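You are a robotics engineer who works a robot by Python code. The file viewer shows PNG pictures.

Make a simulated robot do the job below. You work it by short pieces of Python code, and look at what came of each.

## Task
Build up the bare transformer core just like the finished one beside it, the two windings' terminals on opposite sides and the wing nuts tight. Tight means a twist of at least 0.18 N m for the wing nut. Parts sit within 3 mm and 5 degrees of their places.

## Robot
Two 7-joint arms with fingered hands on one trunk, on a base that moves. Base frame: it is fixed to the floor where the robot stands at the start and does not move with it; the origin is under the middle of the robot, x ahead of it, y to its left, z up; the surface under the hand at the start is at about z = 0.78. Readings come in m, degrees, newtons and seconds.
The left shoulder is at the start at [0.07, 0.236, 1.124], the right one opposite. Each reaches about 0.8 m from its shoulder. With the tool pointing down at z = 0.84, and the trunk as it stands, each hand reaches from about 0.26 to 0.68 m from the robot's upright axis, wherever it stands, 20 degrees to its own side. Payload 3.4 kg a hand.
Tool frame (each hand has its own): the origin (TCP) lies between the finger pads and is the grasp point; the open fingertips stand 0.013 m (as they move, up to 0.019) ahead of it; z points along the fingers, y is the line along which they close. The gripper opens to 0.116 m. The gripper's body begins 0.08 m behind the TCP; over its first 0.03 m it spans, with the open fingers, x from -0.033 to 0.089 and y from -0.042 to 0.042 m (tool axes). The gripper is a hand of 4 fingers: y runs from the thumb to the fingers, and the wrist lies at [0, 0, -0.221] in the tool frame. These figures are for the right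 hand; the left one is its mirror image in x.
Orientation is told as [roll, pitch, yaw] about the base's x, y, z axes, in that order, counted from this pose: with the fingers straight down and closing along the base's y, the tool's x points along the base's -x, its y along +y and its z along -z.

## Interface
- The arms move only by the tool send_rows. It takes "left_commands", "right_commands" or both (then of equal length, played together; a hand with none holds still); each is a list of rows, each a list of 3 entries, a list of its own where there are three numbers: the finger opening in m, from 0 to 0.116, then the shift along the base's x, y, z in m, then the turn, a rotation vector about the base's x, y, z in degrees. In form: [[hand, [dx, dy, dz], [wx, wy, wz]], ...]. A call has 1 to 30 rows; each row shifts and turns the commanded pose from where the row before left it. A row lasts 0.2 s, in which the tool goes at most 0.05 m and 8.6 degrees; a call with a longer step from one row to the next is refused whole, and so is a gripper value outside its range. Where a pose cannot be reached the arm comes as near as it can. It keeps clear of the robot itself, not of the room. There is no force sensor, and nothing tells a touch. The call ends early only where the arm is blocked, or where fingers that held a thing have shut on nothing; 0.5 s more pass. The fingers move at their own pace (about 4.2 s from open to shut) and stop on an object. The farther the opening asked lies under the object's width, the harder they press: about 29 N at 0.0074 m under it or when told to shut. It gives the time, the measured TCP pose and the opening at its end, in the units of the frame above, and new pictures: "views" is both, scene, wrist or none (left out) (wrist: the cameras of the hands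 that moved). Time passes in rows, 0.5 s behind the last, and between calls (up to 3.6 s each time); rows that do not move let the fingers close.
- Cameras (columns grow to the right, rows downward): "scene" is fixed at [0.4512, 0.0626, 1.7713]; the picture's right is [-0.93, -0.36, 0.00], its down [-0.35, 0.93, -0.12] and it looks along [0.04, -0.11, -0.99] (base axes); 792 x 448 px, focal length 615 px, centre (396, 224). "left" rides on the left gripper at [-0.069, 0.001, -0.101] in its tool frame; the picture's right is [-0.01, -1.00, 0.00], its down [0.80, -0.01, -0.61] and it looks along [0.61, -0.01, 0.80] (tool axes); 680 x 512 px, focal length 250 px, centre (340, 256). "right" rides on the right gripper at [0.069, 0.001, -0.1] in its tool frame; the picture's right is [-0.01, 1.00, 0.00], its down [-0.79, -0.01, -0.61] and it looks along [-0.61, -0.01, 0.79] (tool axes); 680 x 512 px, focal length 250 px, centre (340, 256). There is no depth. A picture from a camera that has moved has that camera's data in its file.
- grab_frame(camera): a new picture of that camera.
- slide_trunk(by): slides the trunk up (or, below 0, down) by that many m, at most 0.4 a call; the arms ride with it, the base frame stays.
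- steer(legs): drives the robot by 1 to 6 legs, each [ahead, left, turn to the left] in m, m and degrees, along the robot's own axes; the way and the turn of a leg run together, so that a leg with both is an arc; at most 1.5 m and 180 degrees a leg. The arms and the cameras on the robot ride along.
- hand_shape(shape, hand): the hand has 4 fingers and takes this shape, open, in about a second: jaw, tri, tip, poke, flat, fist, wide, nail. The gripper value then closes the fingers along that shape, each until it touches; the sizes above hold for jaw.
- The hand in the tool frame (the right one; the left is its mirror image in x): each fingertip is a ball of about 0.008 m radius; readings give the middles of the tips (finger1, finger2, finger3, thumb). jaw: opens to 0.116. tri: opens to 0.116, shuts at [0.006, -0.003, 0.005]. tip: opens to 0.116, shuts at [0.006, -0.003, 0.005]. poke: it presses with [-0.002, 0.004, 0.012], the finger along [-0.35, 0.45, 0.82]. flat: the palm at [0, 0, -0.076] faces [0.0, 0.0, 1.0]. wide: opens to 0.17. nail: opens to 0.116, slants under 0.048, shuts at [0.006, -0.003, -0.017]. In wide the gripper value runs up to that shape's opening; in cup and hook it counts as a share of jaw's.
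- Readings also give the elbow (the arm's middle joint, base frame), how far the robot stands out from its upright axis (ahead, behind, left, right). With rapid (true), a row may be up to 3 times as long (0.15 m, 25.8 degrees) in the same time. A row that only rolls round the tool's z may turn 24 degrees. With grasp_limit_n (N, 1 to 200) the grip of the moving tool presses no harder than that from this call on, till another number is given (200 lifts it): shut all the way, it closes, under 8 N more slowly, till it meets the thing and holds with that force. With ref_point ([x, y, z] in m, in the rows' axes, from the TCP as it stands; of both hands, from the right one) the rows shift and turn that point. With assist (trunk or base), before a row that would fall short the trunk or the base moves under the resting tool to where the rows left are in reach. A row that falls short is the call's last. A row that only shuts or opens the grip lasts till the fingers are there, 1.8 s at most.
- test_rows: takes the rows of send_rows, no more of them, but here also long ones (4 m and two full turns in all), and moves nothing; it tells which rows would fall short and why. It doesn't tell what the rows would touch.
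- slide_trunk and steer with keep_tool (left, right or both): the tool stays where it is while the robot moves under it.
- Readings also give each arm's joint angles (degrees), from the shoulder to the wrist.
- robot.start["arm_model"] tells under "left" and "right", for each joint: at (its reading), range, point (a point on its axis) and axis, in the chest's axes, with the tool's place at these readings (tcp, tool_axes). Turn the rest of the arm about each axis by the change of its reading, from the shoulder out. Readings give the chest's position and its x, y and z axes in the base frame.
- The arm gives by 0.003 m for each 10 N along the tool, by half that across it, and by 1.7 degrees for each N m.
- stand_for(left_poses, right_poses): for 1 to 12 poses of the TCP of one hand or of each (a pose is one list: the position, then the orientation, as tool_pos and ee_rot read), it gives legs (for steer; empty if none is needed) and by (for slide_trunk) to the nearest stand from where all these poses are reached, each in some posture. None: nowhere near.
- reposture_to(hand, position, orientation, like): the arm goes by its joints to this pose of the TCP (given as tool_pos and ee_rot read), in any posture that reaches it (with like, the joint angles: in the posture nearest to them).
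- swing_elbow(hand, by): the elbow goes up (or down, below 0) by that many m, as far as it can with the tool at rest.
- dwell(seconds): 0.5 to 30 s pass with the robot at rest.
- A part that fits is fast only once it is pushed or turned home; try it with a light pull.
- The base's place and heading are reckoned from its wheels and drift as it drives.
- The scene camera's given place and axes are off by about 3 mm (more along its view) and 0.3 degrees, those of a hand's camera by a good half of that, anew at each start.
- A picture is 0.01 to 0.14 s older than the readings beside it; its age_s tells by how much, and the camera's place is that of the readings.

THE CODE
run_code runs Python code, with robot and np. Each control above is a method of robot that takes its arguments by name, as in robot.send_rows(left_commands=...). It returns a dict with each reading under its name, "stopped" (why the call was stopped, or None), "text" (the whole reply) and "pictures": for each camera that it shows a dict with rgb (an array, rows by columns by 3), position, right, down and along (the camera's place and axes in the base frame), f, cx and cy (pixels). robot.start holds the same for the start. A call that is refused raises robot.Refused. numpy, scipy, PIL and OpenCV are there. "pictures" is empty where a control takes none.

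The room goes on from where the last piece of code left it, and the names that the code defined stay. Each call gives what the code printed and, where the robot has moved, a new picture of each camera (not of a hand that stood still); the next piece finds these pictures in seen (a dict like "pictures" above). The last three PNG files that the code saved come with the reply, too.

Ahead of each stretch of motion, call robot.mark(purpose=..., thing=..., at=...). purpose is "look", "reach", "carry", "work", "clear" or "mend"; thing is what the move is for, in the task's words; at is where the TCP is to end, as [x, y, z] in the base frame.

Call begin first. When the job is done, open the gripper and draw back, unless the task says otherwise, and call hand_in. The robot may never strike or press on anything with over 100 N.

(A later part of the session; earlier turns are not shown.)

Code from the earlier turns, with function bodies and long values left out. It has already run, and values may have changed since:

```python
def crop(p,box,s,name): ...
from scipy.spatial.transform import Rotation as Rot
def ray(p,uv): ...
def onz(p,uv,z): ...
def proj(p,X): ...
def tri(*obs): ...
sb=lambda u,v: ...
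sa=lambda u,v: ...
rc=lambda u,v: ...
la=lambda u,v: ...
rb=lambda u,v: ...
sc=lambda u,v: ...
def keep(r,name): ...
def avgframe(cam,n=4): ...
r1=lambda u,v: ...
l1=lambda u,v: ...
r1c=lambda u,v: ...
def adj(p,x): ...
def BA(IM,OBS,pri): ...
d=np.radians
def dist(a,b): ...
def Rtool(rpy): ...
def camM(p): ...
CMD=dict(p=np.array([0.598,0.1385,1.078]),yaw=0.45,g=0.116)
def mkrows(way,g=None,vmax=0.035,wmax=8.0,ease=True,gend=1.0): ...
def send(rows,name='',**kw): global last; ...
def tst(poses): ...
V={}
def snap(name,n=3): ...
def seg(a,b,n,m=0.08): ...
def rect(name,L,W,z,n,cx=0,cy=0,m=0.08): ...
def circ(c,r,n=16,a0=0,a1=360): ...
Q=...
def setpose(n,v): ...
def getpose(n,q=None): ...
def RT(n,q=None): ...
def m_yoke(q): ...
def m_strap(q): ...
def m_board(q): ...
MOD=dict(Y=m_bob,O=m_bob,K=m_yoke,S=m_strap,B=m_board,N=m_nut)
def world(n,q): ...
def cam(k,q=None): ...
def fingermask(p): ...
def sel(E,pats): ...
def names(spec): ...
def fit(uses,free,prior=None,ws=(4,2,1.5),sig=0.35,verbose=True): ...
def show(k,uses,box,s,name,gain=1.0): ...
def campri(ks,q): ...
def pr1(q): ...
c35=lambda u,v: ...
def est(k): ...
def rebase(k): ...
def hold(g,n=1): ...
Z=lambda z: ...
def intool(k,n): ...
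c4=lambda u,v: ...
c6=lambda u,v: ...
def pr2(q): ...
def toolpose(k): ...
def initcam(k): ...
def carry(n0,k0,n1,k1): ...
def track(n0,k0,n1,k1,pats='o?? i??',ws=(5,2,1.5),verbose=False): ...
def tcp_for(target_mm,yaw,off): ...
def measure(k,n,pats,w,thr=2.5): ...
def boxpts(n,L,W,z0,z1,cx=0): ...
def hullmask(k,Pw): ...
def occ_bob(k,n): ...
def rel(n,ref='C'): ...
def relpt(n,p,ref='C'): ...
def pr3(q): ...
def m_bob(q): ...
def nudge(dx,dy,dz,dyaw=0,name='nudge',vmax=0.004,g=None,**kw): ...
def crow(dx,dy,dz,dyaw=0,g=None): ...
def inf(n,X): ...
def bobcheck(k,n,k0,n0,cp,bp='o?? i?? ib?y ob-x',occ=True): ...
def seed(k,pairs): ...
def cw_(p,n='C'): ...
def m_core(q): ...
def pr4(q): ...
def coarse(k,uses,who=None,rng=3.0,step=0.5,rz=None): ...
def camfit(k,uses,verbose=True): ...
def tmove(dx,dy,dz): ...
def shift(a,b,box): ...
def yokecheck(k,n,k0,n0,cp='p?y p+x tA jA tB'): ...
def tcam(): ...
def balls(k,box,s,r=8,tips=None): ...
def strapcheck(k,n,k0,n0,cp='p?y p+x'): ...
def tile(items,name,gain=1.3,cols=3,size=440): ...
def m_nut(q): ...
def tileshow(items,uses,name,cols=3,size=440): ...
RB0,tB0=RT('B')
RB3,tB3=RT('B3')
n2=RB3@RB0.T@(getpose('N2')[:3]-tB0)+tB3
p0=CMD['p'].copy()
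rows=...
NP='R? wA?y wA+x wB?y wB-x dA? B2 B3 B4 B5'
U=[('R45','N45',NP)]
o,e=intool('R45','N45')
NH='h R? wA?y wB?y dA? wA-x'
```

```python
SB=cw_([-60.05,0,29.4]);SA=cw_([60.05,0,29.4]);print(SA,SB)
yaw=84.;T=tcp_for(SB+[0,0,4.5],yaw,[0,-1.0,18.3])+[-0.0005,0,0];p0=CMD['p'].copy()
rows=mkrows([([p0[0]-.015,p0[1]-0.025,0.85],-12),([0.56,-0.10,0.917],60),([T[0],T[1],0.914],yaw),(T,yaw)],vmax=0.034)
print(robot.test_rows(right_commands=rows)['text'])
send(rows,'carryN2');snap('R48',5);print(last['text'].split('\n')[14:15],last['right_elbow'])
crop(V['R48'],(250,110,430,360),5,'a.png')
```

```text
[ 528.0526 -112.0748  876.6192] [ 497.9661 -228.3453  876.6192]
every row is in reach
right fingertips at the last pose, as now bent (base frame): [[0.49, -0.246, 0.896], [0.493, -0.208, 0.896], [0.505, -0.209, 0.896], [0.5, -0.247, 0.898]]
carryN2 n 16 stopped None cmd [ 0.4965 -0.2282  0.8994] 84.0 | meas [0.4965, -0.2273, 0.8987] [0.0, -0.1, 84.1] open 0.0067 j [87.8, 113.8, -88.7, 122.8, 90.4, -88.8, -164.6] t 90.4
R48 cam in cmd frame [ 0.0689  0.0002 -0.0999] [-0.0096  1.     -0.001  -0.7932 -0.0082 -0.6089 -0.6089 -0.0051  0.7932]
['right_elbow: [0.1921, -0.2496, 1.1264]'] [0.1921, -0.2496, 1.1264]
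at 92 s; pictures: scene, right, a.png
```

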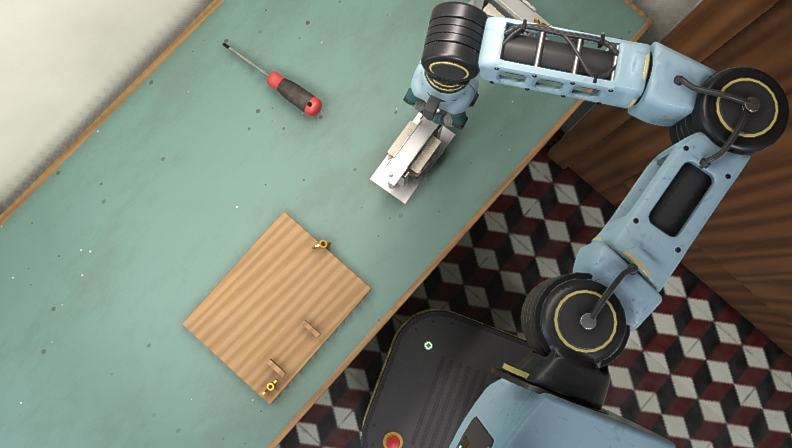

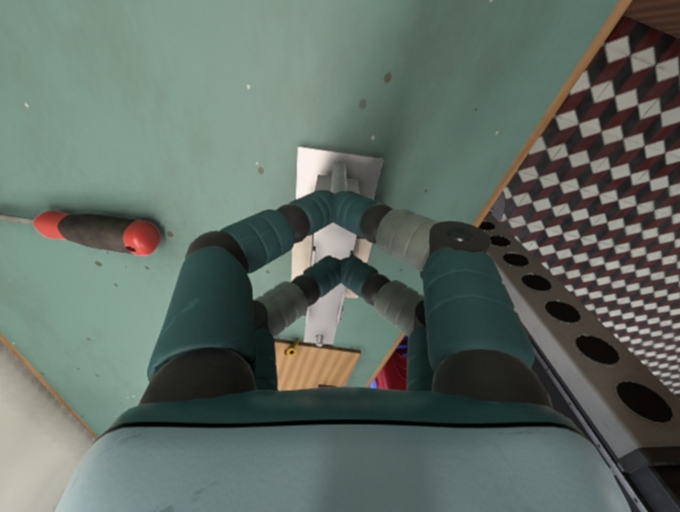

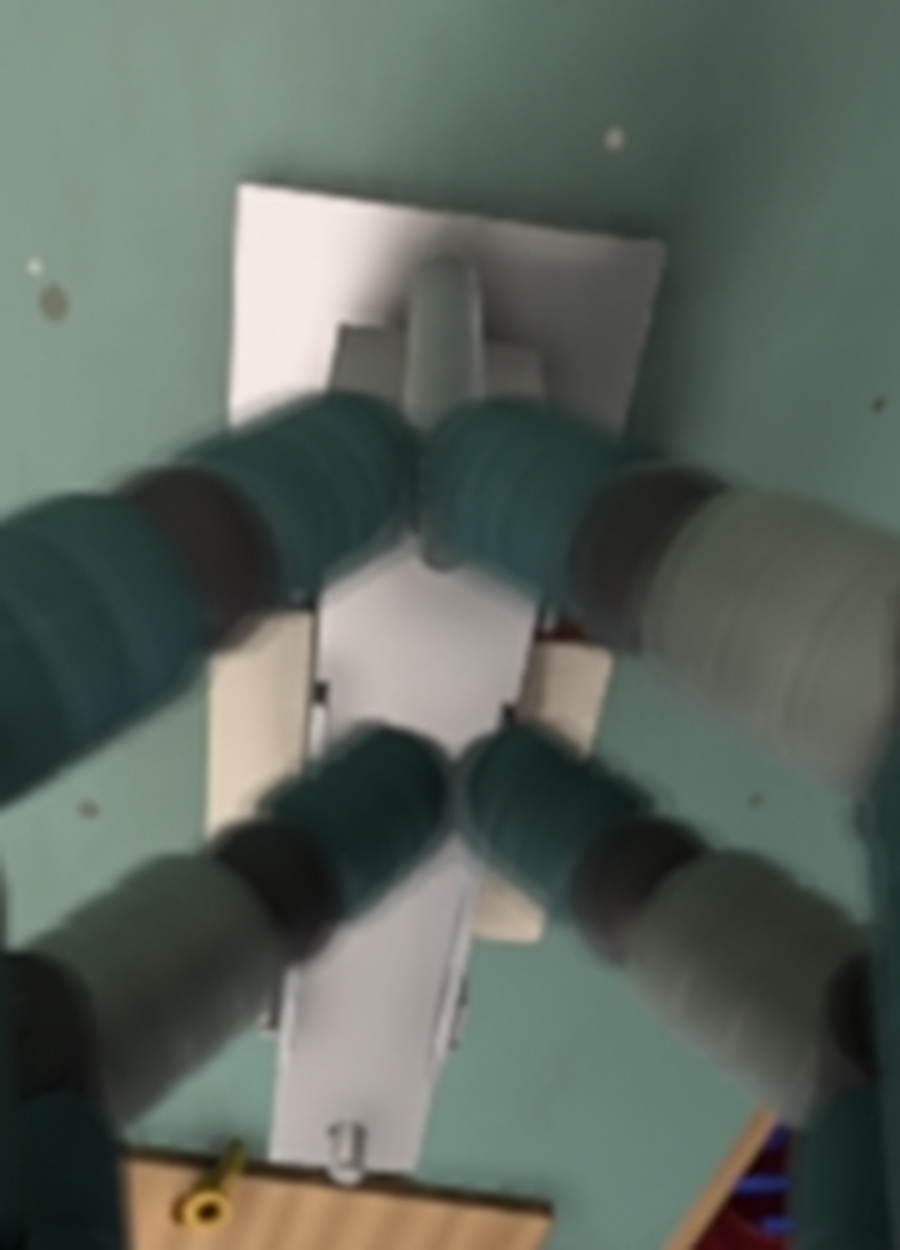

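```python
print(last['right_fingertips']);V['R48e']=last['pictures']['right'];print(V['R48e']['age_s'])
fs=[robot.grab_frame(camera='right') for _ in range(3)]
for i,f_ in enumerate(fs): V['t%d'%i]=f_['pictures']['right'];print(f_['taken'])
print(robot.test_rows(right_commands=hold(0.0))['text'])
V['R48s']=seen['right']
tile([(k,(340,250),110) for k in('R47','R48e','R48s','t0','t1','t2')],'a.png')
S3,_=avgframe('scene');V['S3']=S3;setpose('S3',getpose('S0'));L3,_=avgframe('left');V['L3']=L3;setpose('L3',getpose('L1'))
Xn=onz(cam('S3'),(322.5,244),795);print(Xn)
tile([('S3',(321,245),20),('L3',proj(cam('L3'),Xn),20),('t2',(293,348),20)],'b.png')
```

```text
[[0.0189, 0.0019, 0.002], [-0.0187, 0.0046, 0.0032], [-0.0189, -0.0066, 0.0027], [0.0183, -0.0088, 0.0015]]
0.113



every row is in reach
right fingertips at the last pose, as now bent (base frame): [[0.494, -0.246, 0.901], [0.494, -0.208, 0.9], [0.504, -0.209, 0.9], [0.503, -0.247, 0.899]]
[594.9651  17.7502 795.    ]
at 98 s; pictures: scene, right, a.png, b.png
```

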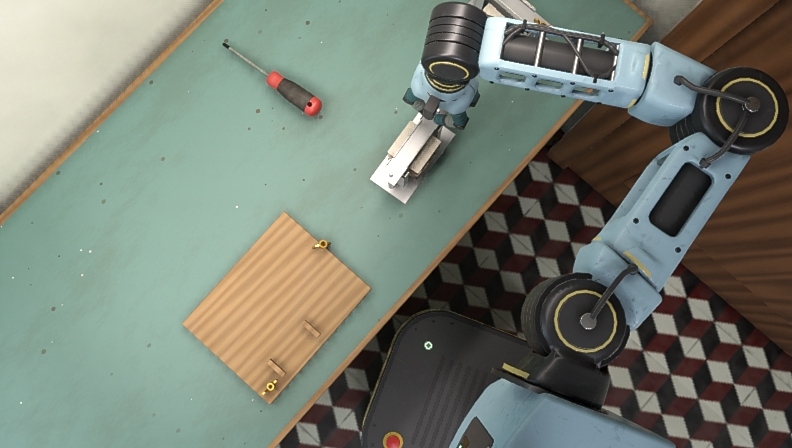

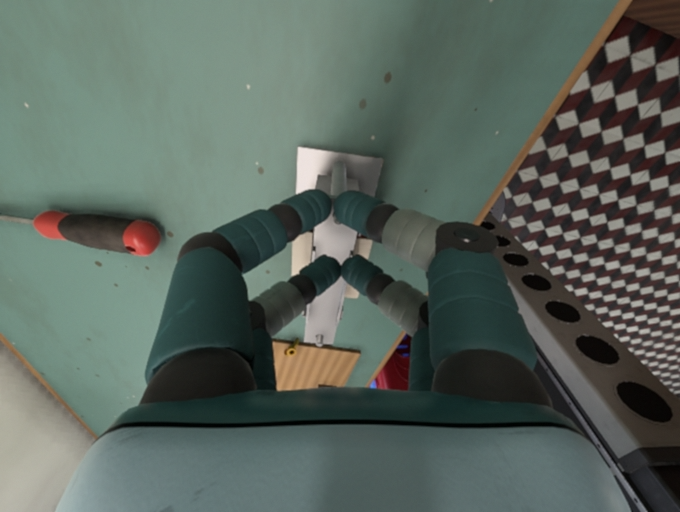

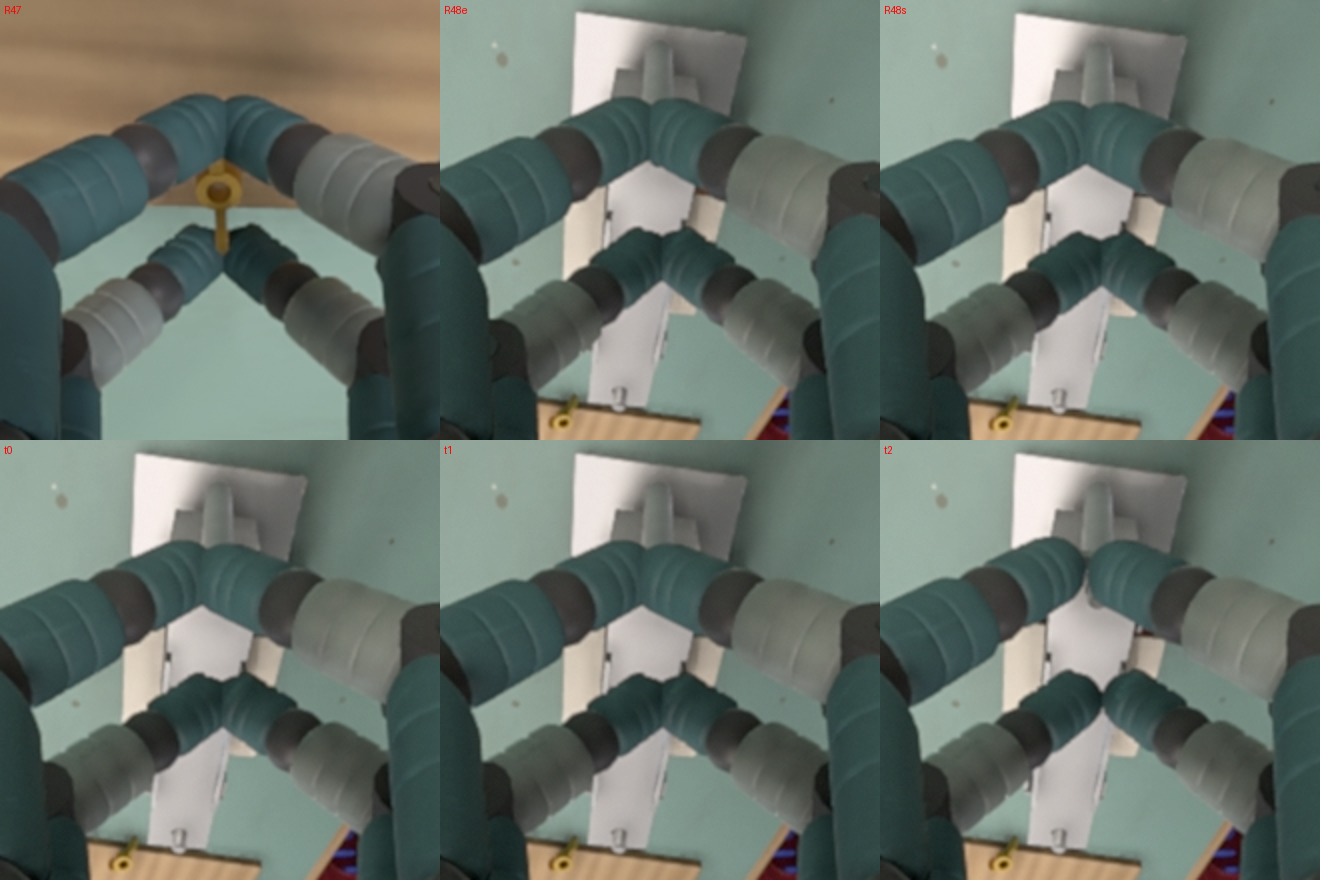

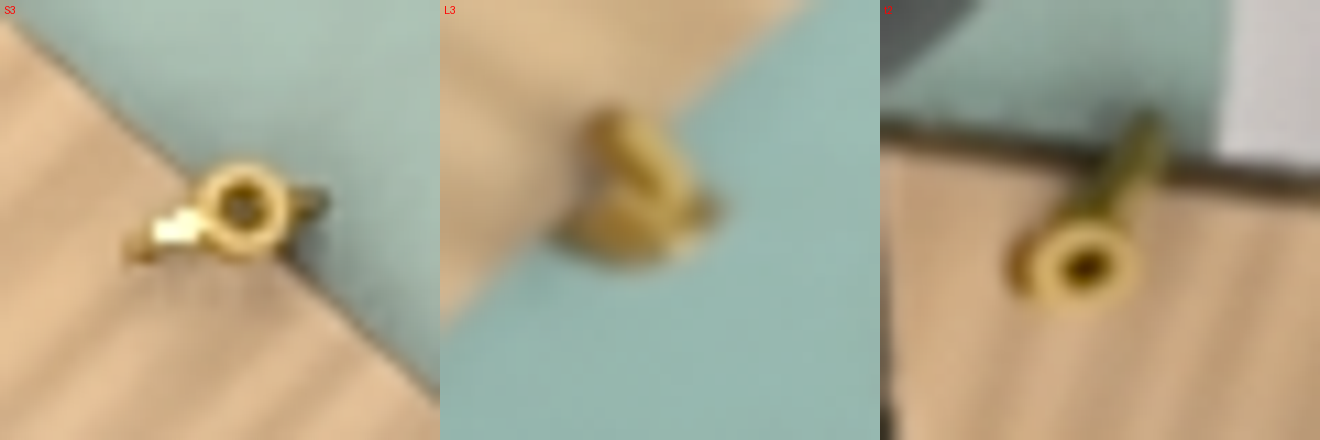

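```python
H=dict(right=dict(p=CMD['p'].copy(),R=Rtool([0,0,CMD['yaw']]),g=0.0),left=dict(p=np.array([0.6798,0.4852,1.0733]),R=Rtool([0,0,0.45]),g=0.116))
def path(hand,way,g=None,vmax=0.025,wmax=7.5,n=None,ref=(0,0,0)):
    """way: (place of the tool point ref, tool axes) pairs; gives rows along a smooth eased path"""
    h=H[hand];ref=np.array(ref,float);ps=np.array([h['p']+h['R']@ref]+[np.array(p,float) for p,_ in way]);Rs=Rot.from_matrix([h['R']]+[R for _,R in way])
    c=np.maximum(np.linalg.norm(np.diff(ps,axis=0),axis=1)/vmax,np.degrees((Rs[1:]*Rs[:-1].inv()).magnitude())/wmax)+1e-6;s=np.r_[0,np.cumsum(c)]
    n=n or max(1,int(np.ceil(s[-1]+(1 if s[-1]>1.01 else 0)-0.02)));w=np.ones(n)
    if n>2: w[0]=w[-1]=.5
    t=(np.r_[0,np.cumsum(w)]/w.sum()*s[-1]).clip(0,s[-1]);Pp=np.stack([np.interp(t,s,ps[:,i]) for i in range(3)],1)
    if len(way)>1 and n>4: Pp[2:-2]=0.5*Pp[2:-2]+0.25*(Pp[1:-3]+Pp[3:-1])
    from scipy.spatial.transform import Slerp
    RR=Slerp(s,Rs)(t);Pp=Pp-RR.apply(ref);dr=np.degrees((RR[1:]*RR[:-1].inv()).as_rotvec());g=h['g'] if g is None else g
    return [[float(g),[float(v) for v in a],[float(v) for v in b]] for a,b in zip(np.diff(Pp,axis=0),dr)]
def go(name,right=None,left=None,**kw):
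    global last
    a={}
    if right is not None: a['right_commands']=right
    if left is not None: a['left_commands']=left
    r=robot.send_rows(views='wrist',**a,**kw);keep(r,name);last=r
    for hand,rows in(('right',right),('left',left)):
        if rows is None: continue
        h=H[hand]
        for row in rows: h['p']=h['p']+row[1];h['R']=Rot.from_rotvec(d(row[2])).as_matrix()@h['R'];h['g']=row[0]
        Rm=Rtool(r[hand+'_ee_rot'])
        print(name,hand,'n',len(rows),'stopped',r['stopped'],'meas',r[hand+'_tool_pos'],r[hand+'_ee_rot'],'err',((r[hand+'_tool_pos']-h['p'])*1000).round(1),np.degrees(Rot.from_matrix(Rm@h['R'].T).as_rotvec()).round(2),'open',r[hand+'_opening'],'j',r[hand+'_joint angles'],'elbow',r[hand+'_elbow'],'t',r['clock'])
        if r['stopped']: h['p']=np.array(r[hand+'_tool_pos']);h['R']=Rm
    return r
def snap(name,n=3,hand='right'):
    ps=[robot.grab_frame(camera=hand)['pictures'][hand] for _ in range(n)]
    p=dict(ps[-1]);p['rgb']=np.mean([q['rgb'].astype(float) for q in ps],0).round().astype(np.uint8);p['rd']={k:v for k,v in last.items() if k!='pictures'};V[name]=p
    p['fm']=np.zeros((512,680),bool)
    if hand=='right': initcam(name)
    return p
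print(tri((cam('S3'),(301+243/11,225+207/11)),(dict(V['t2'],position=V['t2']['position']*1000),(273+205/11,328+266/11))))
NEAR=np.array([0.019,0,0.0045])
robot.mark(purpose='mend',thing='wing nut',at=[0.61,0.03,0.803])
p0=H['right']['p']+H['right']['R']@NEAR
go('toNU',right=path('right',[(p0+[0.02,0.03,0.012],Rtool([0,0,78])),([0.585,-0.03,0.885],Rtool([0,-6,42])),([0.595,0.018,0.826],Rtool([0,-8,36]))],g=0.026,vmax=0.03,ref=NEAR));snap('R50',4)
crop(V['R50'],(270,130,410,270),8,'a.png');print(H['right']['R'],last['right_fingertips'])
```

```text
(array([593.6381,  17.3528, 800.8912]), [array([-0.1, -0.1]), array([0.2, 0. ])])
toNU right n 12 stopped None meas [0.6092, 0.029, 0.8351] [0.0, -8.0, 35.9] err [-0.5  0.3  2. ] [-0.   0.  -0.1] open 0.025 j [81.2, 68.4, -93.8, 125.4, 77.1, -74.6, -67.1] elbow [0.3993, -0.2305, 1.1041] t 101.1
[[-0.8011 -0.5878  0.1126]
 [-0.5821  0.809   0.0818]
 [-0.1392  0.     -0.9903]] [[0.0198, 0.0215, 0.0039], [-0.019, 0.0213, 0.0048], [-0.0188, -0.0206, 0.0048], [0.0188, -0.0208, 0.0056]]
at 101 s; pictures: scene, right, a.png
```

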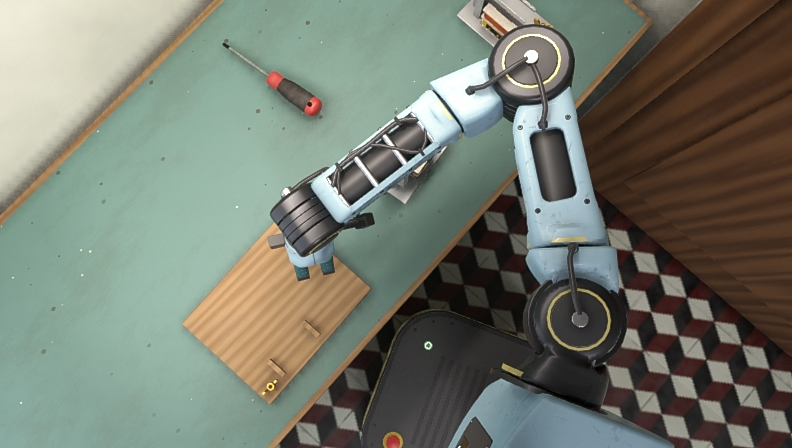

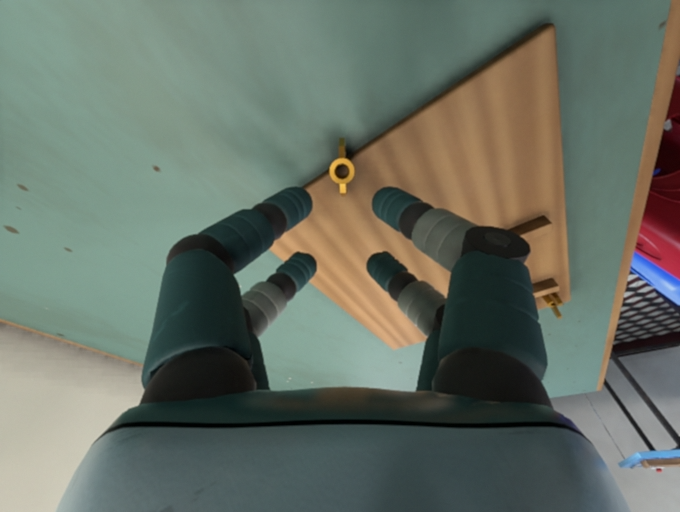

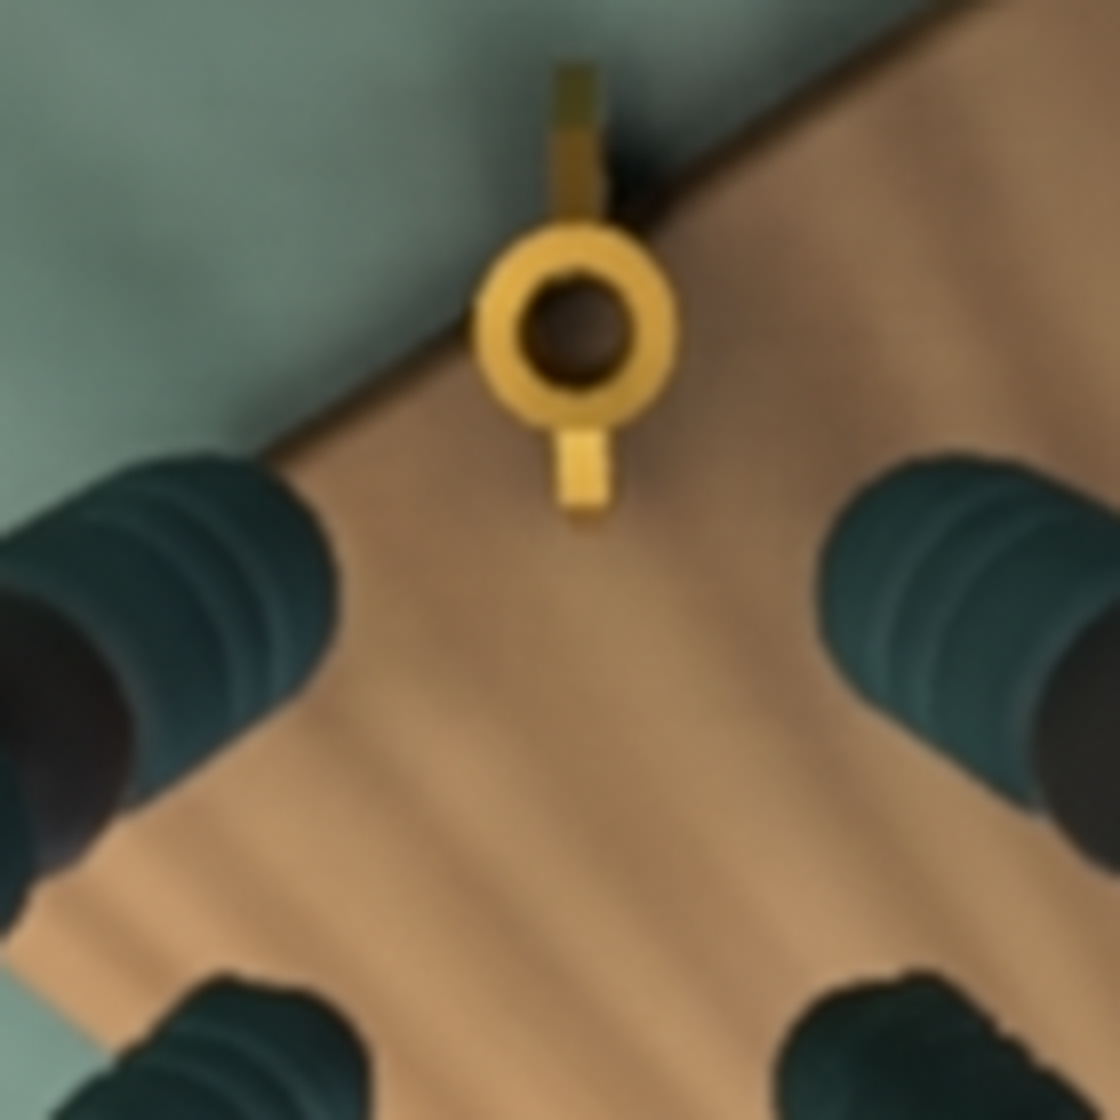

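```python
Q.update(u0=2.0,uk=11.0)
def m_unut(q):
    E={'h':circ([0,0,0],q['nr'],12),'R+':circ([0,0,0],q['nR'],8,25,155),'R-':circ([0,0,0],q['nR'],8,205,335)}
    for s,sn in((1,'A'),(-1,'B')):
        E['k'+sn]=seg([s*q['w1'],-q['wt']/2,-q['uk']],[s*q['w1'],q['wt']/2,-q['uk']],3,.25)
        E['e'+sn]=seg([s*q['w1'],-q['wt']/2,-18],[s*q['w1'],q['wt']/2,-18],3,.25)
        for t,tn in((1,'+'),(-1,'-')):
            E['v'+sn+tn]=seg([s*q['w1'],t*q['wt']/2,-q['uk']],[s*q['w1'],t*q['wt']/2,-18],3,.25)
            E['u'+sn+tn]=seg([s*q['nR'],t*q['wt']/2,-q['u0']],[s*q['w1'],t*q['wt']/2,-q['uk']],5,.2)
    return E
MOD['U']=m_unut
camfit('R50',[('R50','B3','t-x t+y')])
setpose('U50',[593.6,17.4,800.5,0,-16,36]);UP='h R? k? eB vB? u??'
U=[('R50','U50',UP)];coarse('R50',U,'U50',rz=0);fit(U,'U50:xyabc uk',ws=(2.5,1.5))
print('tips',cw_([10,0,-18],'U50'),cw_([-14.55,0,-18],'U50'));print('hub grip point in tool',toolpose('R50')[0].T@(cw_([0,0,-3.5],'U50')-toolpose('R50')[1]),cw_([0,0,-3.5],'U50'))
setpose('Ux',getpose('U50'));fit([('R50','Ux',UP)],'Ux:xyzabc',ws=(1.5,))
show('R50',U,(305,130,380,205),12,'a.png')
RHO=np.array([[0,0,-1.],[-1,0,0],[0,1,0]]).T   # right: camera below, pointing to +y
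LHO=Rot.from_euler('x',-90,degrees=True).as_matrix()@Rtool([0,0,0]);print(np.linalg.det(RHO),LHO)
print(robot.test_rows(right_commands=path('right',[([0.66,0.23,0.96],RHO)],ref=NEAR),)['text'])
print(robot.test_rows(left_commands=path('left',[([0.66,0.25,0.96],LHO)],ref=NEAR*[-1,1,1]))['text'])
```

```text
R50 B3 n 40 mad 0.16 
   R50.x=0.55(0.33) R50.y=-1.93(0.33) R50.z=-1.00(0.48) R50.a=-0.03(0.09) R50.b=0.05(0.10) R50.c=0.08(0.05)
R50 U50 n 54 mad 0.23 kB:0.5 vB-:-0.8
   U50.x=591.61(0.07) U50.y=16.74(0.07) U50.a=0.83(0.55) U50.b=-18.06(0.41) U50.c=37.11(0.26)
   uk=10.26(0.61)
tips [603.4829  26.0522 786.4881] [584.8701  11.9683 778.8783]
hub grip point in tool [25.5823  0.8885 35.1237] [592.4449  17.4352 797.1727]
R50 Ux n 56 mad 0.27 vB-:-0.6
   Ux.x=591.52(0.24) Ux.y=16.55(0.18) Ux.z=800.80(0.61) Ux.a=1.95(0.58) Ux.b=-18.23(0.39) Ux.c=37.01(0.26)
1.0 [[-1.  0.  0.]
 [ 0.  0. -1.]
 [ 0. -1. -0.]]
every row is in reach
right fingertips at the last pose, as now bent (base frame): [[0.638, 0.23, 0.961], [0.639, 0.231, 0.999], [0.681, 0.231, 0.999], [0.681, 0.231, 0.961]]
every row is in reach
left fingertips at the last pose, as now bent (base frame): [[0.659, 0.249, 0.894], [0.621, 0.249, 0.894], [0.621, 0.249, 1.026], [0.659, 0.249, 1.026]]
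at 101 s; pictures: scene, a.png
```

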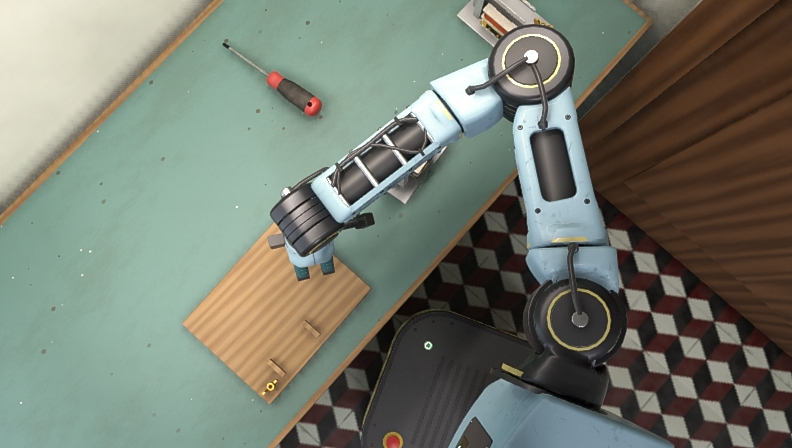

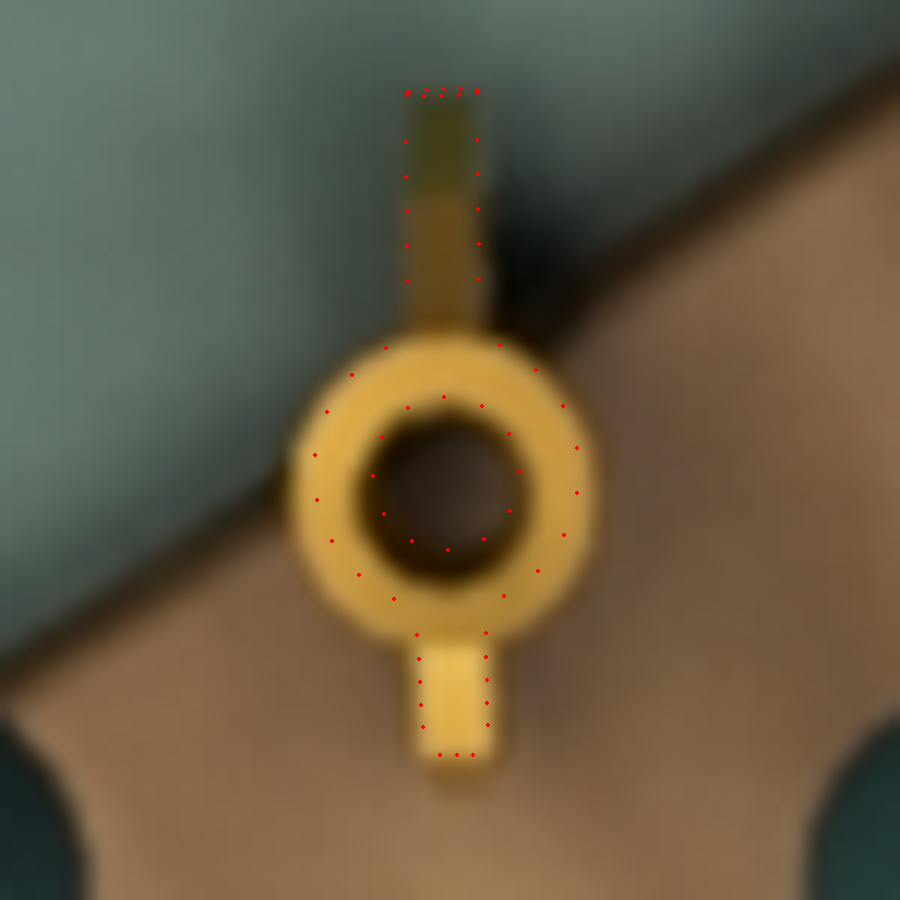

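```python
Q.update(ur=3.6,uR=6.5,uk=11.)
_m_unut=m_unut
def m_unut(q):
    E=_m_unut(q);E.update({'h':circ([0,0,0],q['ur'],12),'R+':circ([0,0,0],q['uR'],8,25,155),'R-':circ([0,0,0],q['uR'],8,205,335)});return E
MOD['U']=m_unut
setpose('U50',[592.3,17.2,800.3,0,-17,37]);UP='h R? eB u??'
U=[('R50','U50',UP)];fit(U,'U50:xybc ur uR',ws=(2.5,1.5))
print('tips',cw_([10,0,-18],'U50'),cw_([-14.55,0,-18],'U50'))
def ptintool(k,X): Rt,t=toolpose(k);return Rt.T@(X-t)
print('hub grip point in tool',ptintool('R50',cw_([0,0,-3.5],'U50')),cw_([0,0,-3.5],'U50'))
print(tri((cam('S3'),(301+243/11,225+207/11)),(cam('R50'),(305+445/12,130+495/12))))
show('R50',U,(305,130,380,205),12,'a.png')
```

```text
R50 U50 n 51 mad 0.11 
   U50.x=592.60(0.05) U50.y=17.46(0.04) U50.b=-14.53(0.41) U50.c=37.22(0.28)
   ur=4.04(0.06)
   uR=6.49(0.05)
tips [603.9047  26.0452 785.3836] [584.9796  11.6706 779.226 ]
hub grip point in tool [24.6107  0.8356 35.5235] [593.2997  17.9902 796.9119]
(array([593.3546,  17.5365, 798.9231]), [array([0.1, 0.2]), array([-0.6,  0.2])])
at 101 s; pictures: a.png
```

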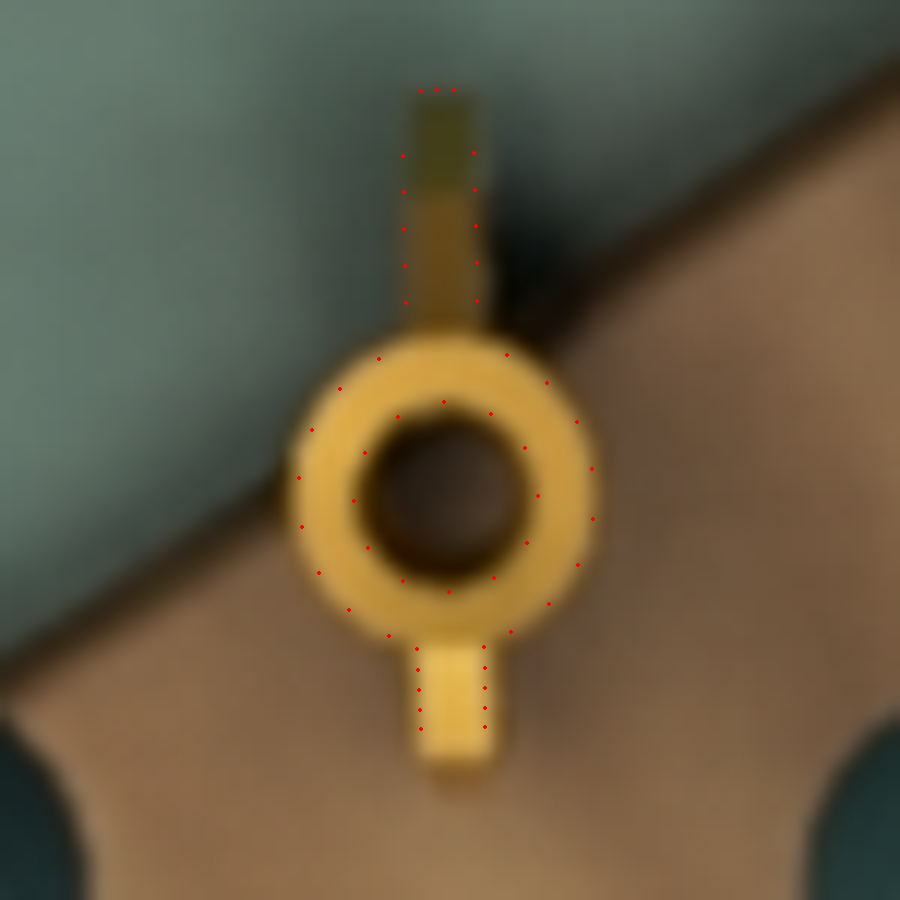

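```python
def refpt(hand,ref): return H[hand]['p']+H[hand]['R']@np.array(ref)
tgt=refpt('right',NEAR)+H['right']['R']@(np.array([24.6,0.6,35.3])/1000-NEAR)
go('downNU',right=path('right',[(tgt,Rtool([0,-14,37.2]))],vmax=0.011,ref=NEAR,g=0.022));snap('R51',4)
camfit('R51',[('R51','B3','t-x t+y')]);setpose('U51',getpose('U50'));UP='h R? eB uB?';U=[('R51','U51',UP)];coarse('R51',U,'U51',rng=2,step=.25,rz=0);fit(U,'U51:xybc',ws=(2,1.5))
print('grip point in tool',ptintool('R51',cw_([0,0,-3.5],'U51')),last['right_fingertips']);show('R51',U,(290,150,395,250),10,'a.png')
```

```text
downNU right n 4 stopped None meas [0.608, 0.0277, 0.8066] [0.2, -14.0, 37.3] err [ 0.6 -0.5  2.9] [0.15 0.12 0.15] open 0.0218 j [76.2, 72.3, -95.9, 127.4, 69.6, -64.4, -68.2] elbow [0.3805, -0.2374, 1.095] t 102.4
R51 B3 n 36 mad 0.13 
   R51.x=-0.72(0.29) R51.y=-1.51(0.37) R51.z=-0.37(0.43) R51.a=-0.12(0.09) R51.b=0.19(0.11) R51.c=0.05(0.06)
R51 U51 n 41 mad 0.14 
   U51.x=590.97(0.06) U51.y=17.78(0.06) U51.b=-15.95(0.44) U51.c=38.01(0.48)
grip point in tool [19.7932  1.0006  3.7575] [[0.0193, 0.0178, 0.004], [-0.0188, 0.0194, 0.0035], [-0.019, -0.0188, 0.0051], [0.0187, -0.0186, 0.005]]
at 102 s; pictures: scene, right, a.png
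```

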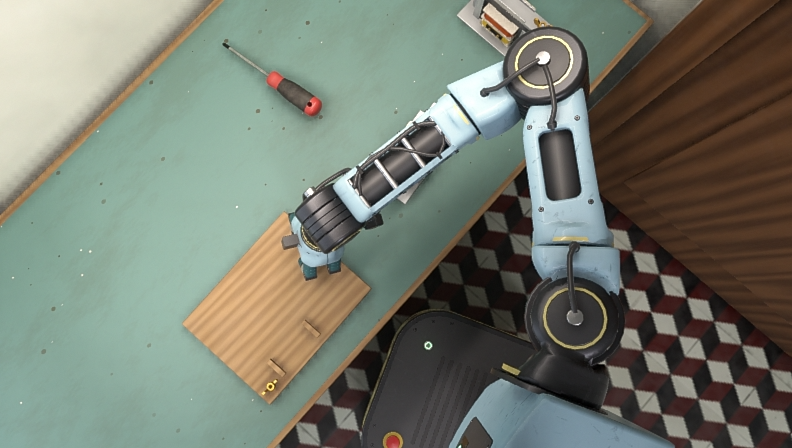

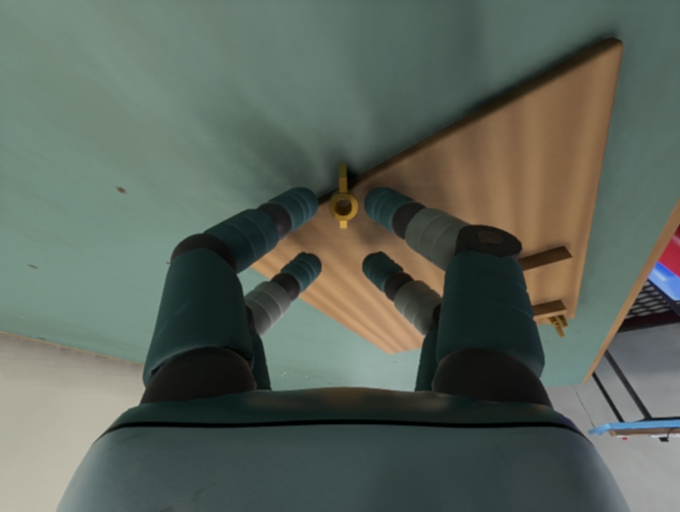

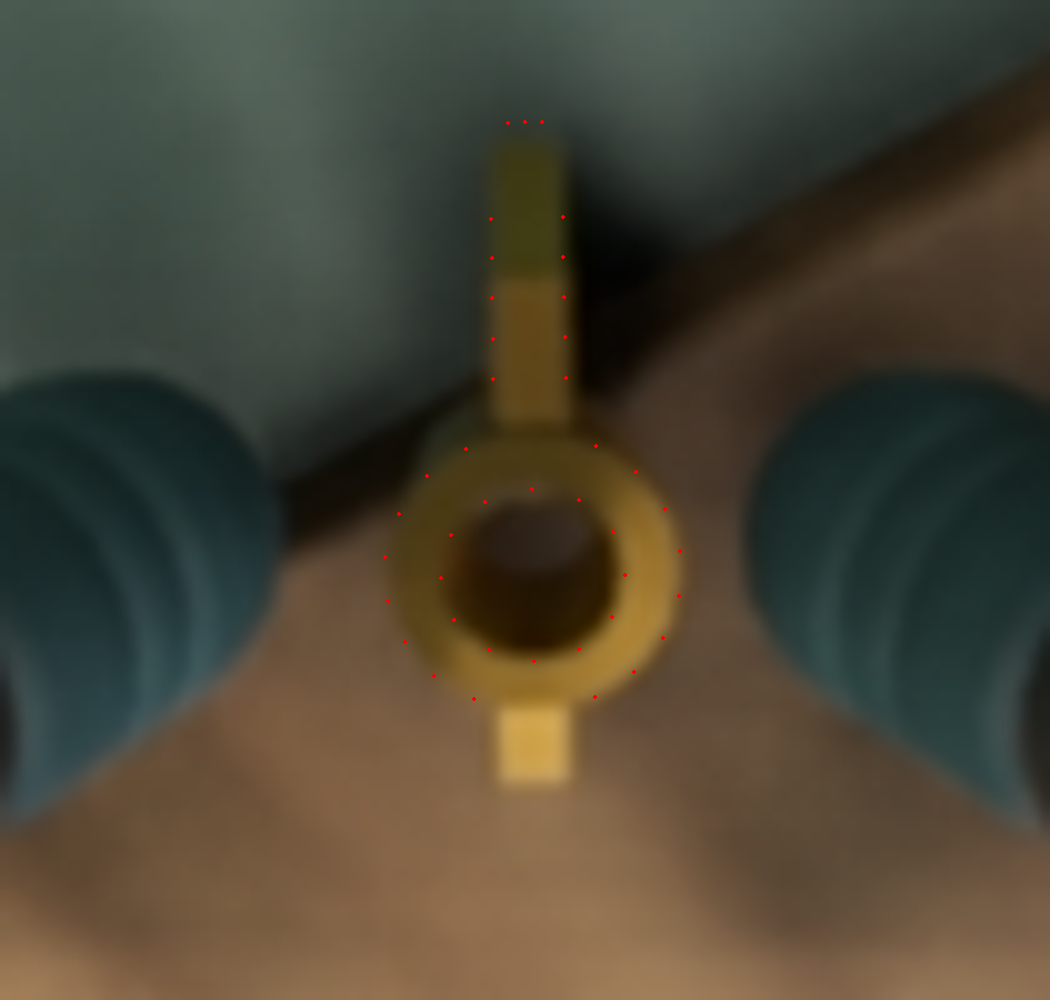

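```python
go('gripNU',right=hold(0.006,2));snap('R52',4);print(last['right_fingertips'])
go('liftNU',right=path('right',[(refpt('right',NEAR)+[0,0,0.014],H['right']['R'])],vmax=0.007,ref=NEAR));snap('R53',4);print(last['right_fingertips'])
tile([(k,(342,215),70) for k in('R51','R52','R53')],'a.png',1.6,size=480)
```

```text
gripNU right n 2 stopped None meas [0.6084, 0.0282, 0.8057] [0.2, -13.9, 37.3] err [ 1. -0.  2.] [0.09 0.2  0.15] open 0.0058 j [76.1, 72.3, -96.0, 127.3, 69.4, -64.4, -68.1] elbow [0.3797, -0.2372, 1.0948] t 104.0
[[0.0191, 0.0079, 0.0031], [-0.0188, 0.0073, 0.0032], [-0.0186, -0.0072, 0.0035], [0.0192, -0.008, 0.0038]]
liftNU right n 3 stopped None meas [0.6088, 0.0281, 0.8185] [0.2, -14.0, 37.3] err [ 1.4 -0.1  0.8] [0.15 0.12 0.15] open 0.0026 j [77.4, 73.0, -94.6, 128.3, 71.4, -66.2, -68.6] elbow [0.3811, -0.2365, 1.0993] t 105.3
[[0.0185, 0.011, 0.004], [-0.0189, 0.0092, 0.0051], [-0.0178, -0.0082, 0.0038], [0.0192, -0.008, 0.0038]]
at 105 s; pictures: scene, right, a.png
```

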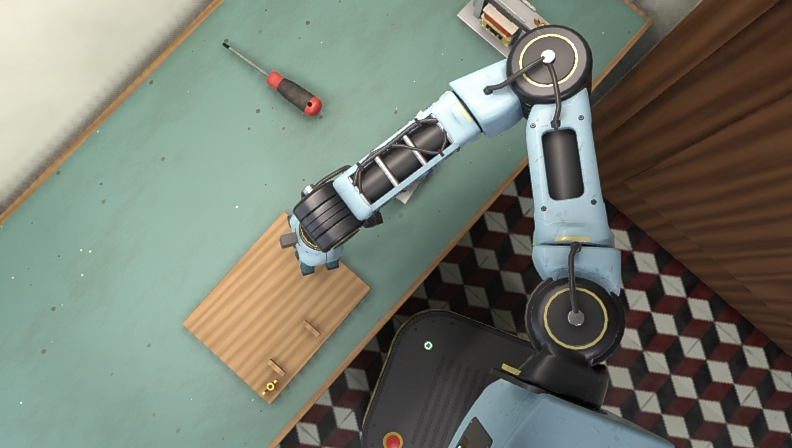

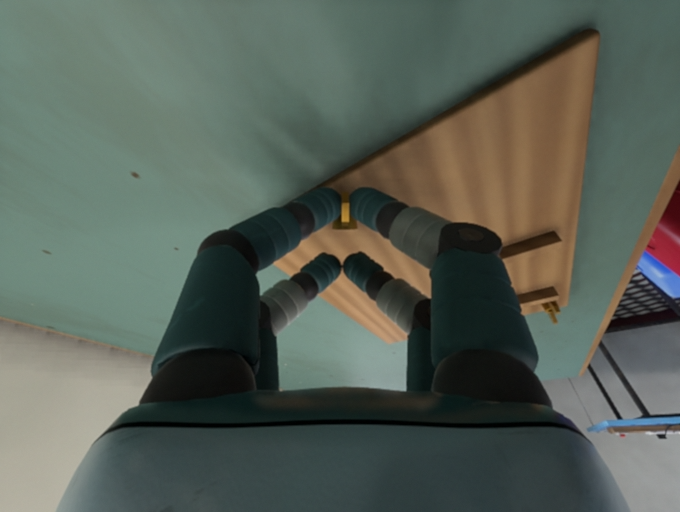

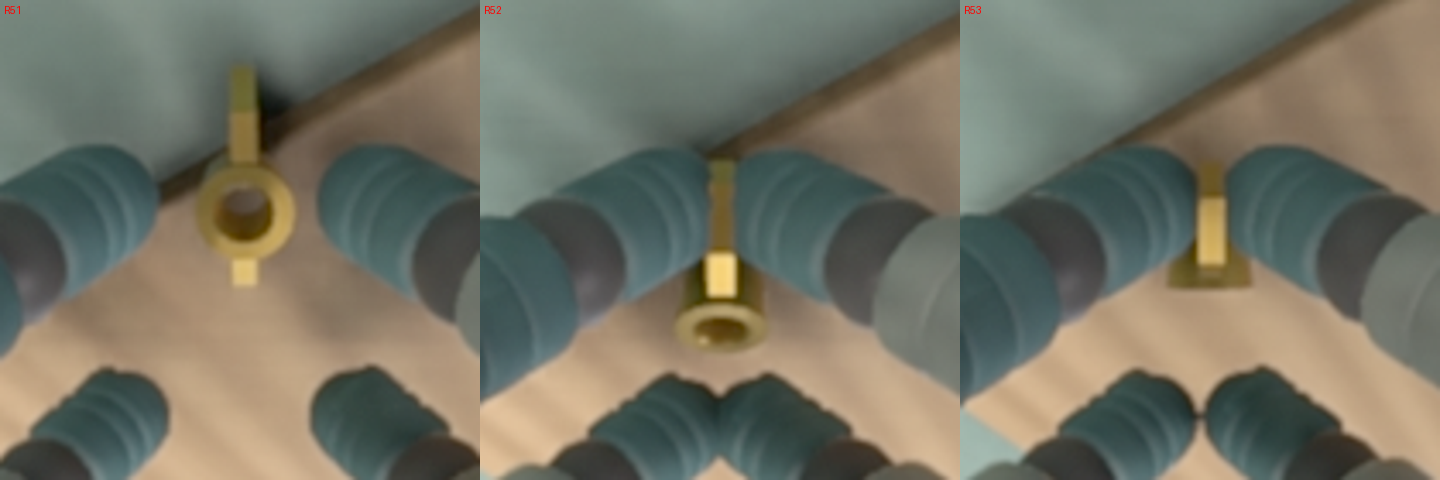

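```python
snap('R54',8);L4,_=avgframe('left',6);V['L4']=L4;setpose('L4',getpose('L1'));S4,_=avgframe('scene');V['S4']=S4;setpose('S4',getpose('S0'))
Rt,t=toolpose('R54');g=t+Rt@[19,1.5,4];print(g)
tile([('R54',(345,210),35),('R52',(342,222),35),('L4',proj(cam('L4'),g),22),('S4',proj(cam('S4'),g),25)],'a.png',1.7,cols=2,size=650)
crop(V['R6'],(258,336,290,362),30,'b.png')
```

```text
[593.4149  19.0065 811.0956]
at 105 s; pictures: a.png, b.png
```

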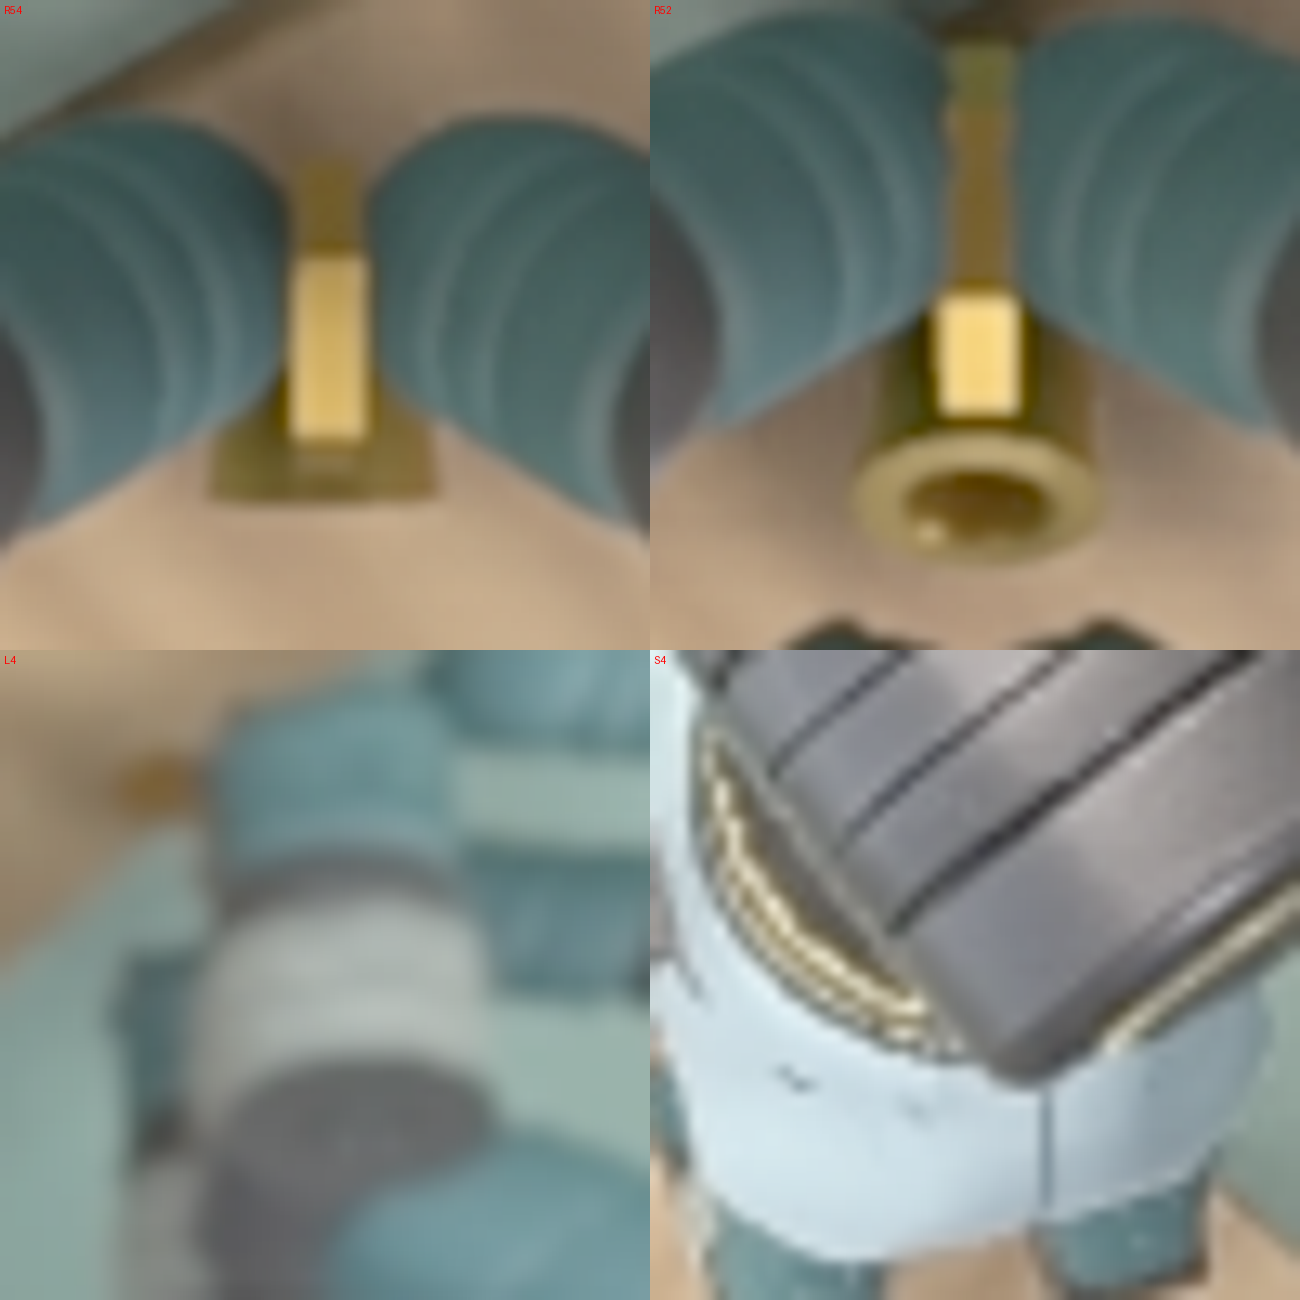

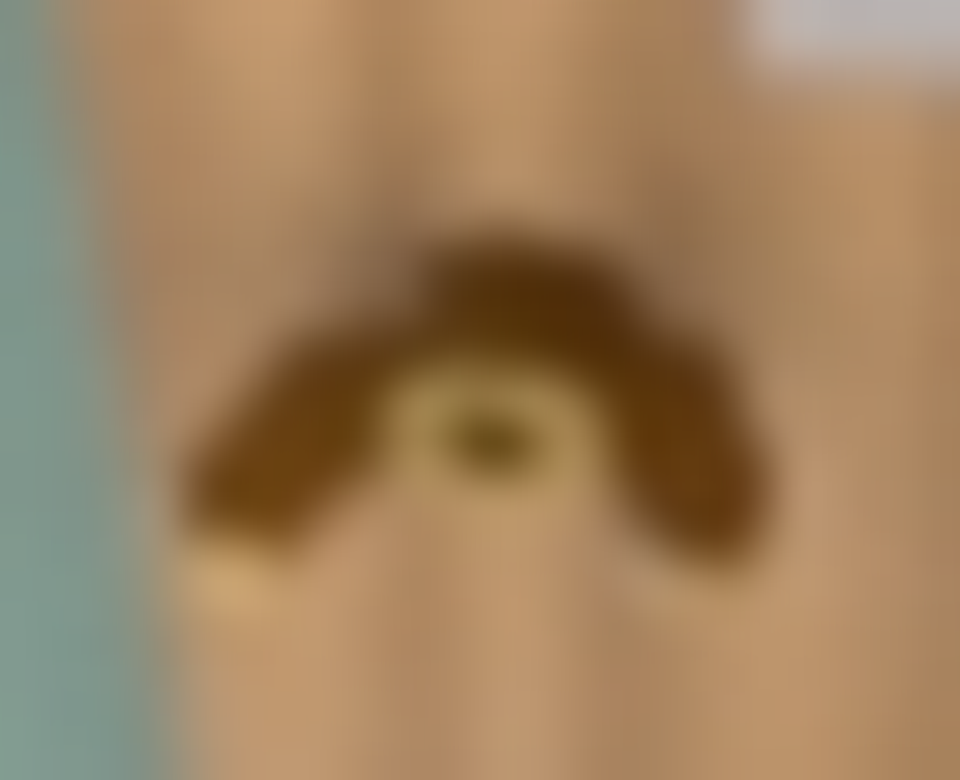

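```python
u_=np.array([np.cos(d(37.3)),np.sin(d(37.3)),0])
def urow(du,dz,g=0.006): return [g,[float(v) for v in (u_*du+Z(dz))/1000],[0,0,0]]
go('hang',right=[urow(1,2),urow(3,2.5),urow(4,1.5),urow(4,0)]);snap('R55',3);print(last['right_fingertips'])
Rt,t=toolpose('R55');print(t+Rt@[19,1.5,4])
tile([('R54',(345,210),45),('R55',(345,210),45)],'a.png',1.7,cols=2,size=650)
```

```text
hang right n 4 stopped None meas [0.6172, 0.0362, 0.8244] [0.2, -13.9, 37.2] err [0.2 0.7 0.7] [0.09 0.2  0.05] open 0.0066 j [77.9, 70.5, -93.8, 126.7, 72.3, -67.2, -68.0] elbow [0.3901, -0.2347, 1.0983] t 106.7
[[0.0185, 0.011, 0.004], [-0.019, 0.0108, 0.0032], [-0.0188, -0.011, 0.004], [0.0196, -0.011, 0.0051]]
[603.2581  25.7752 816.0038]
at 107 s; pictures: scene, right, a.png
```

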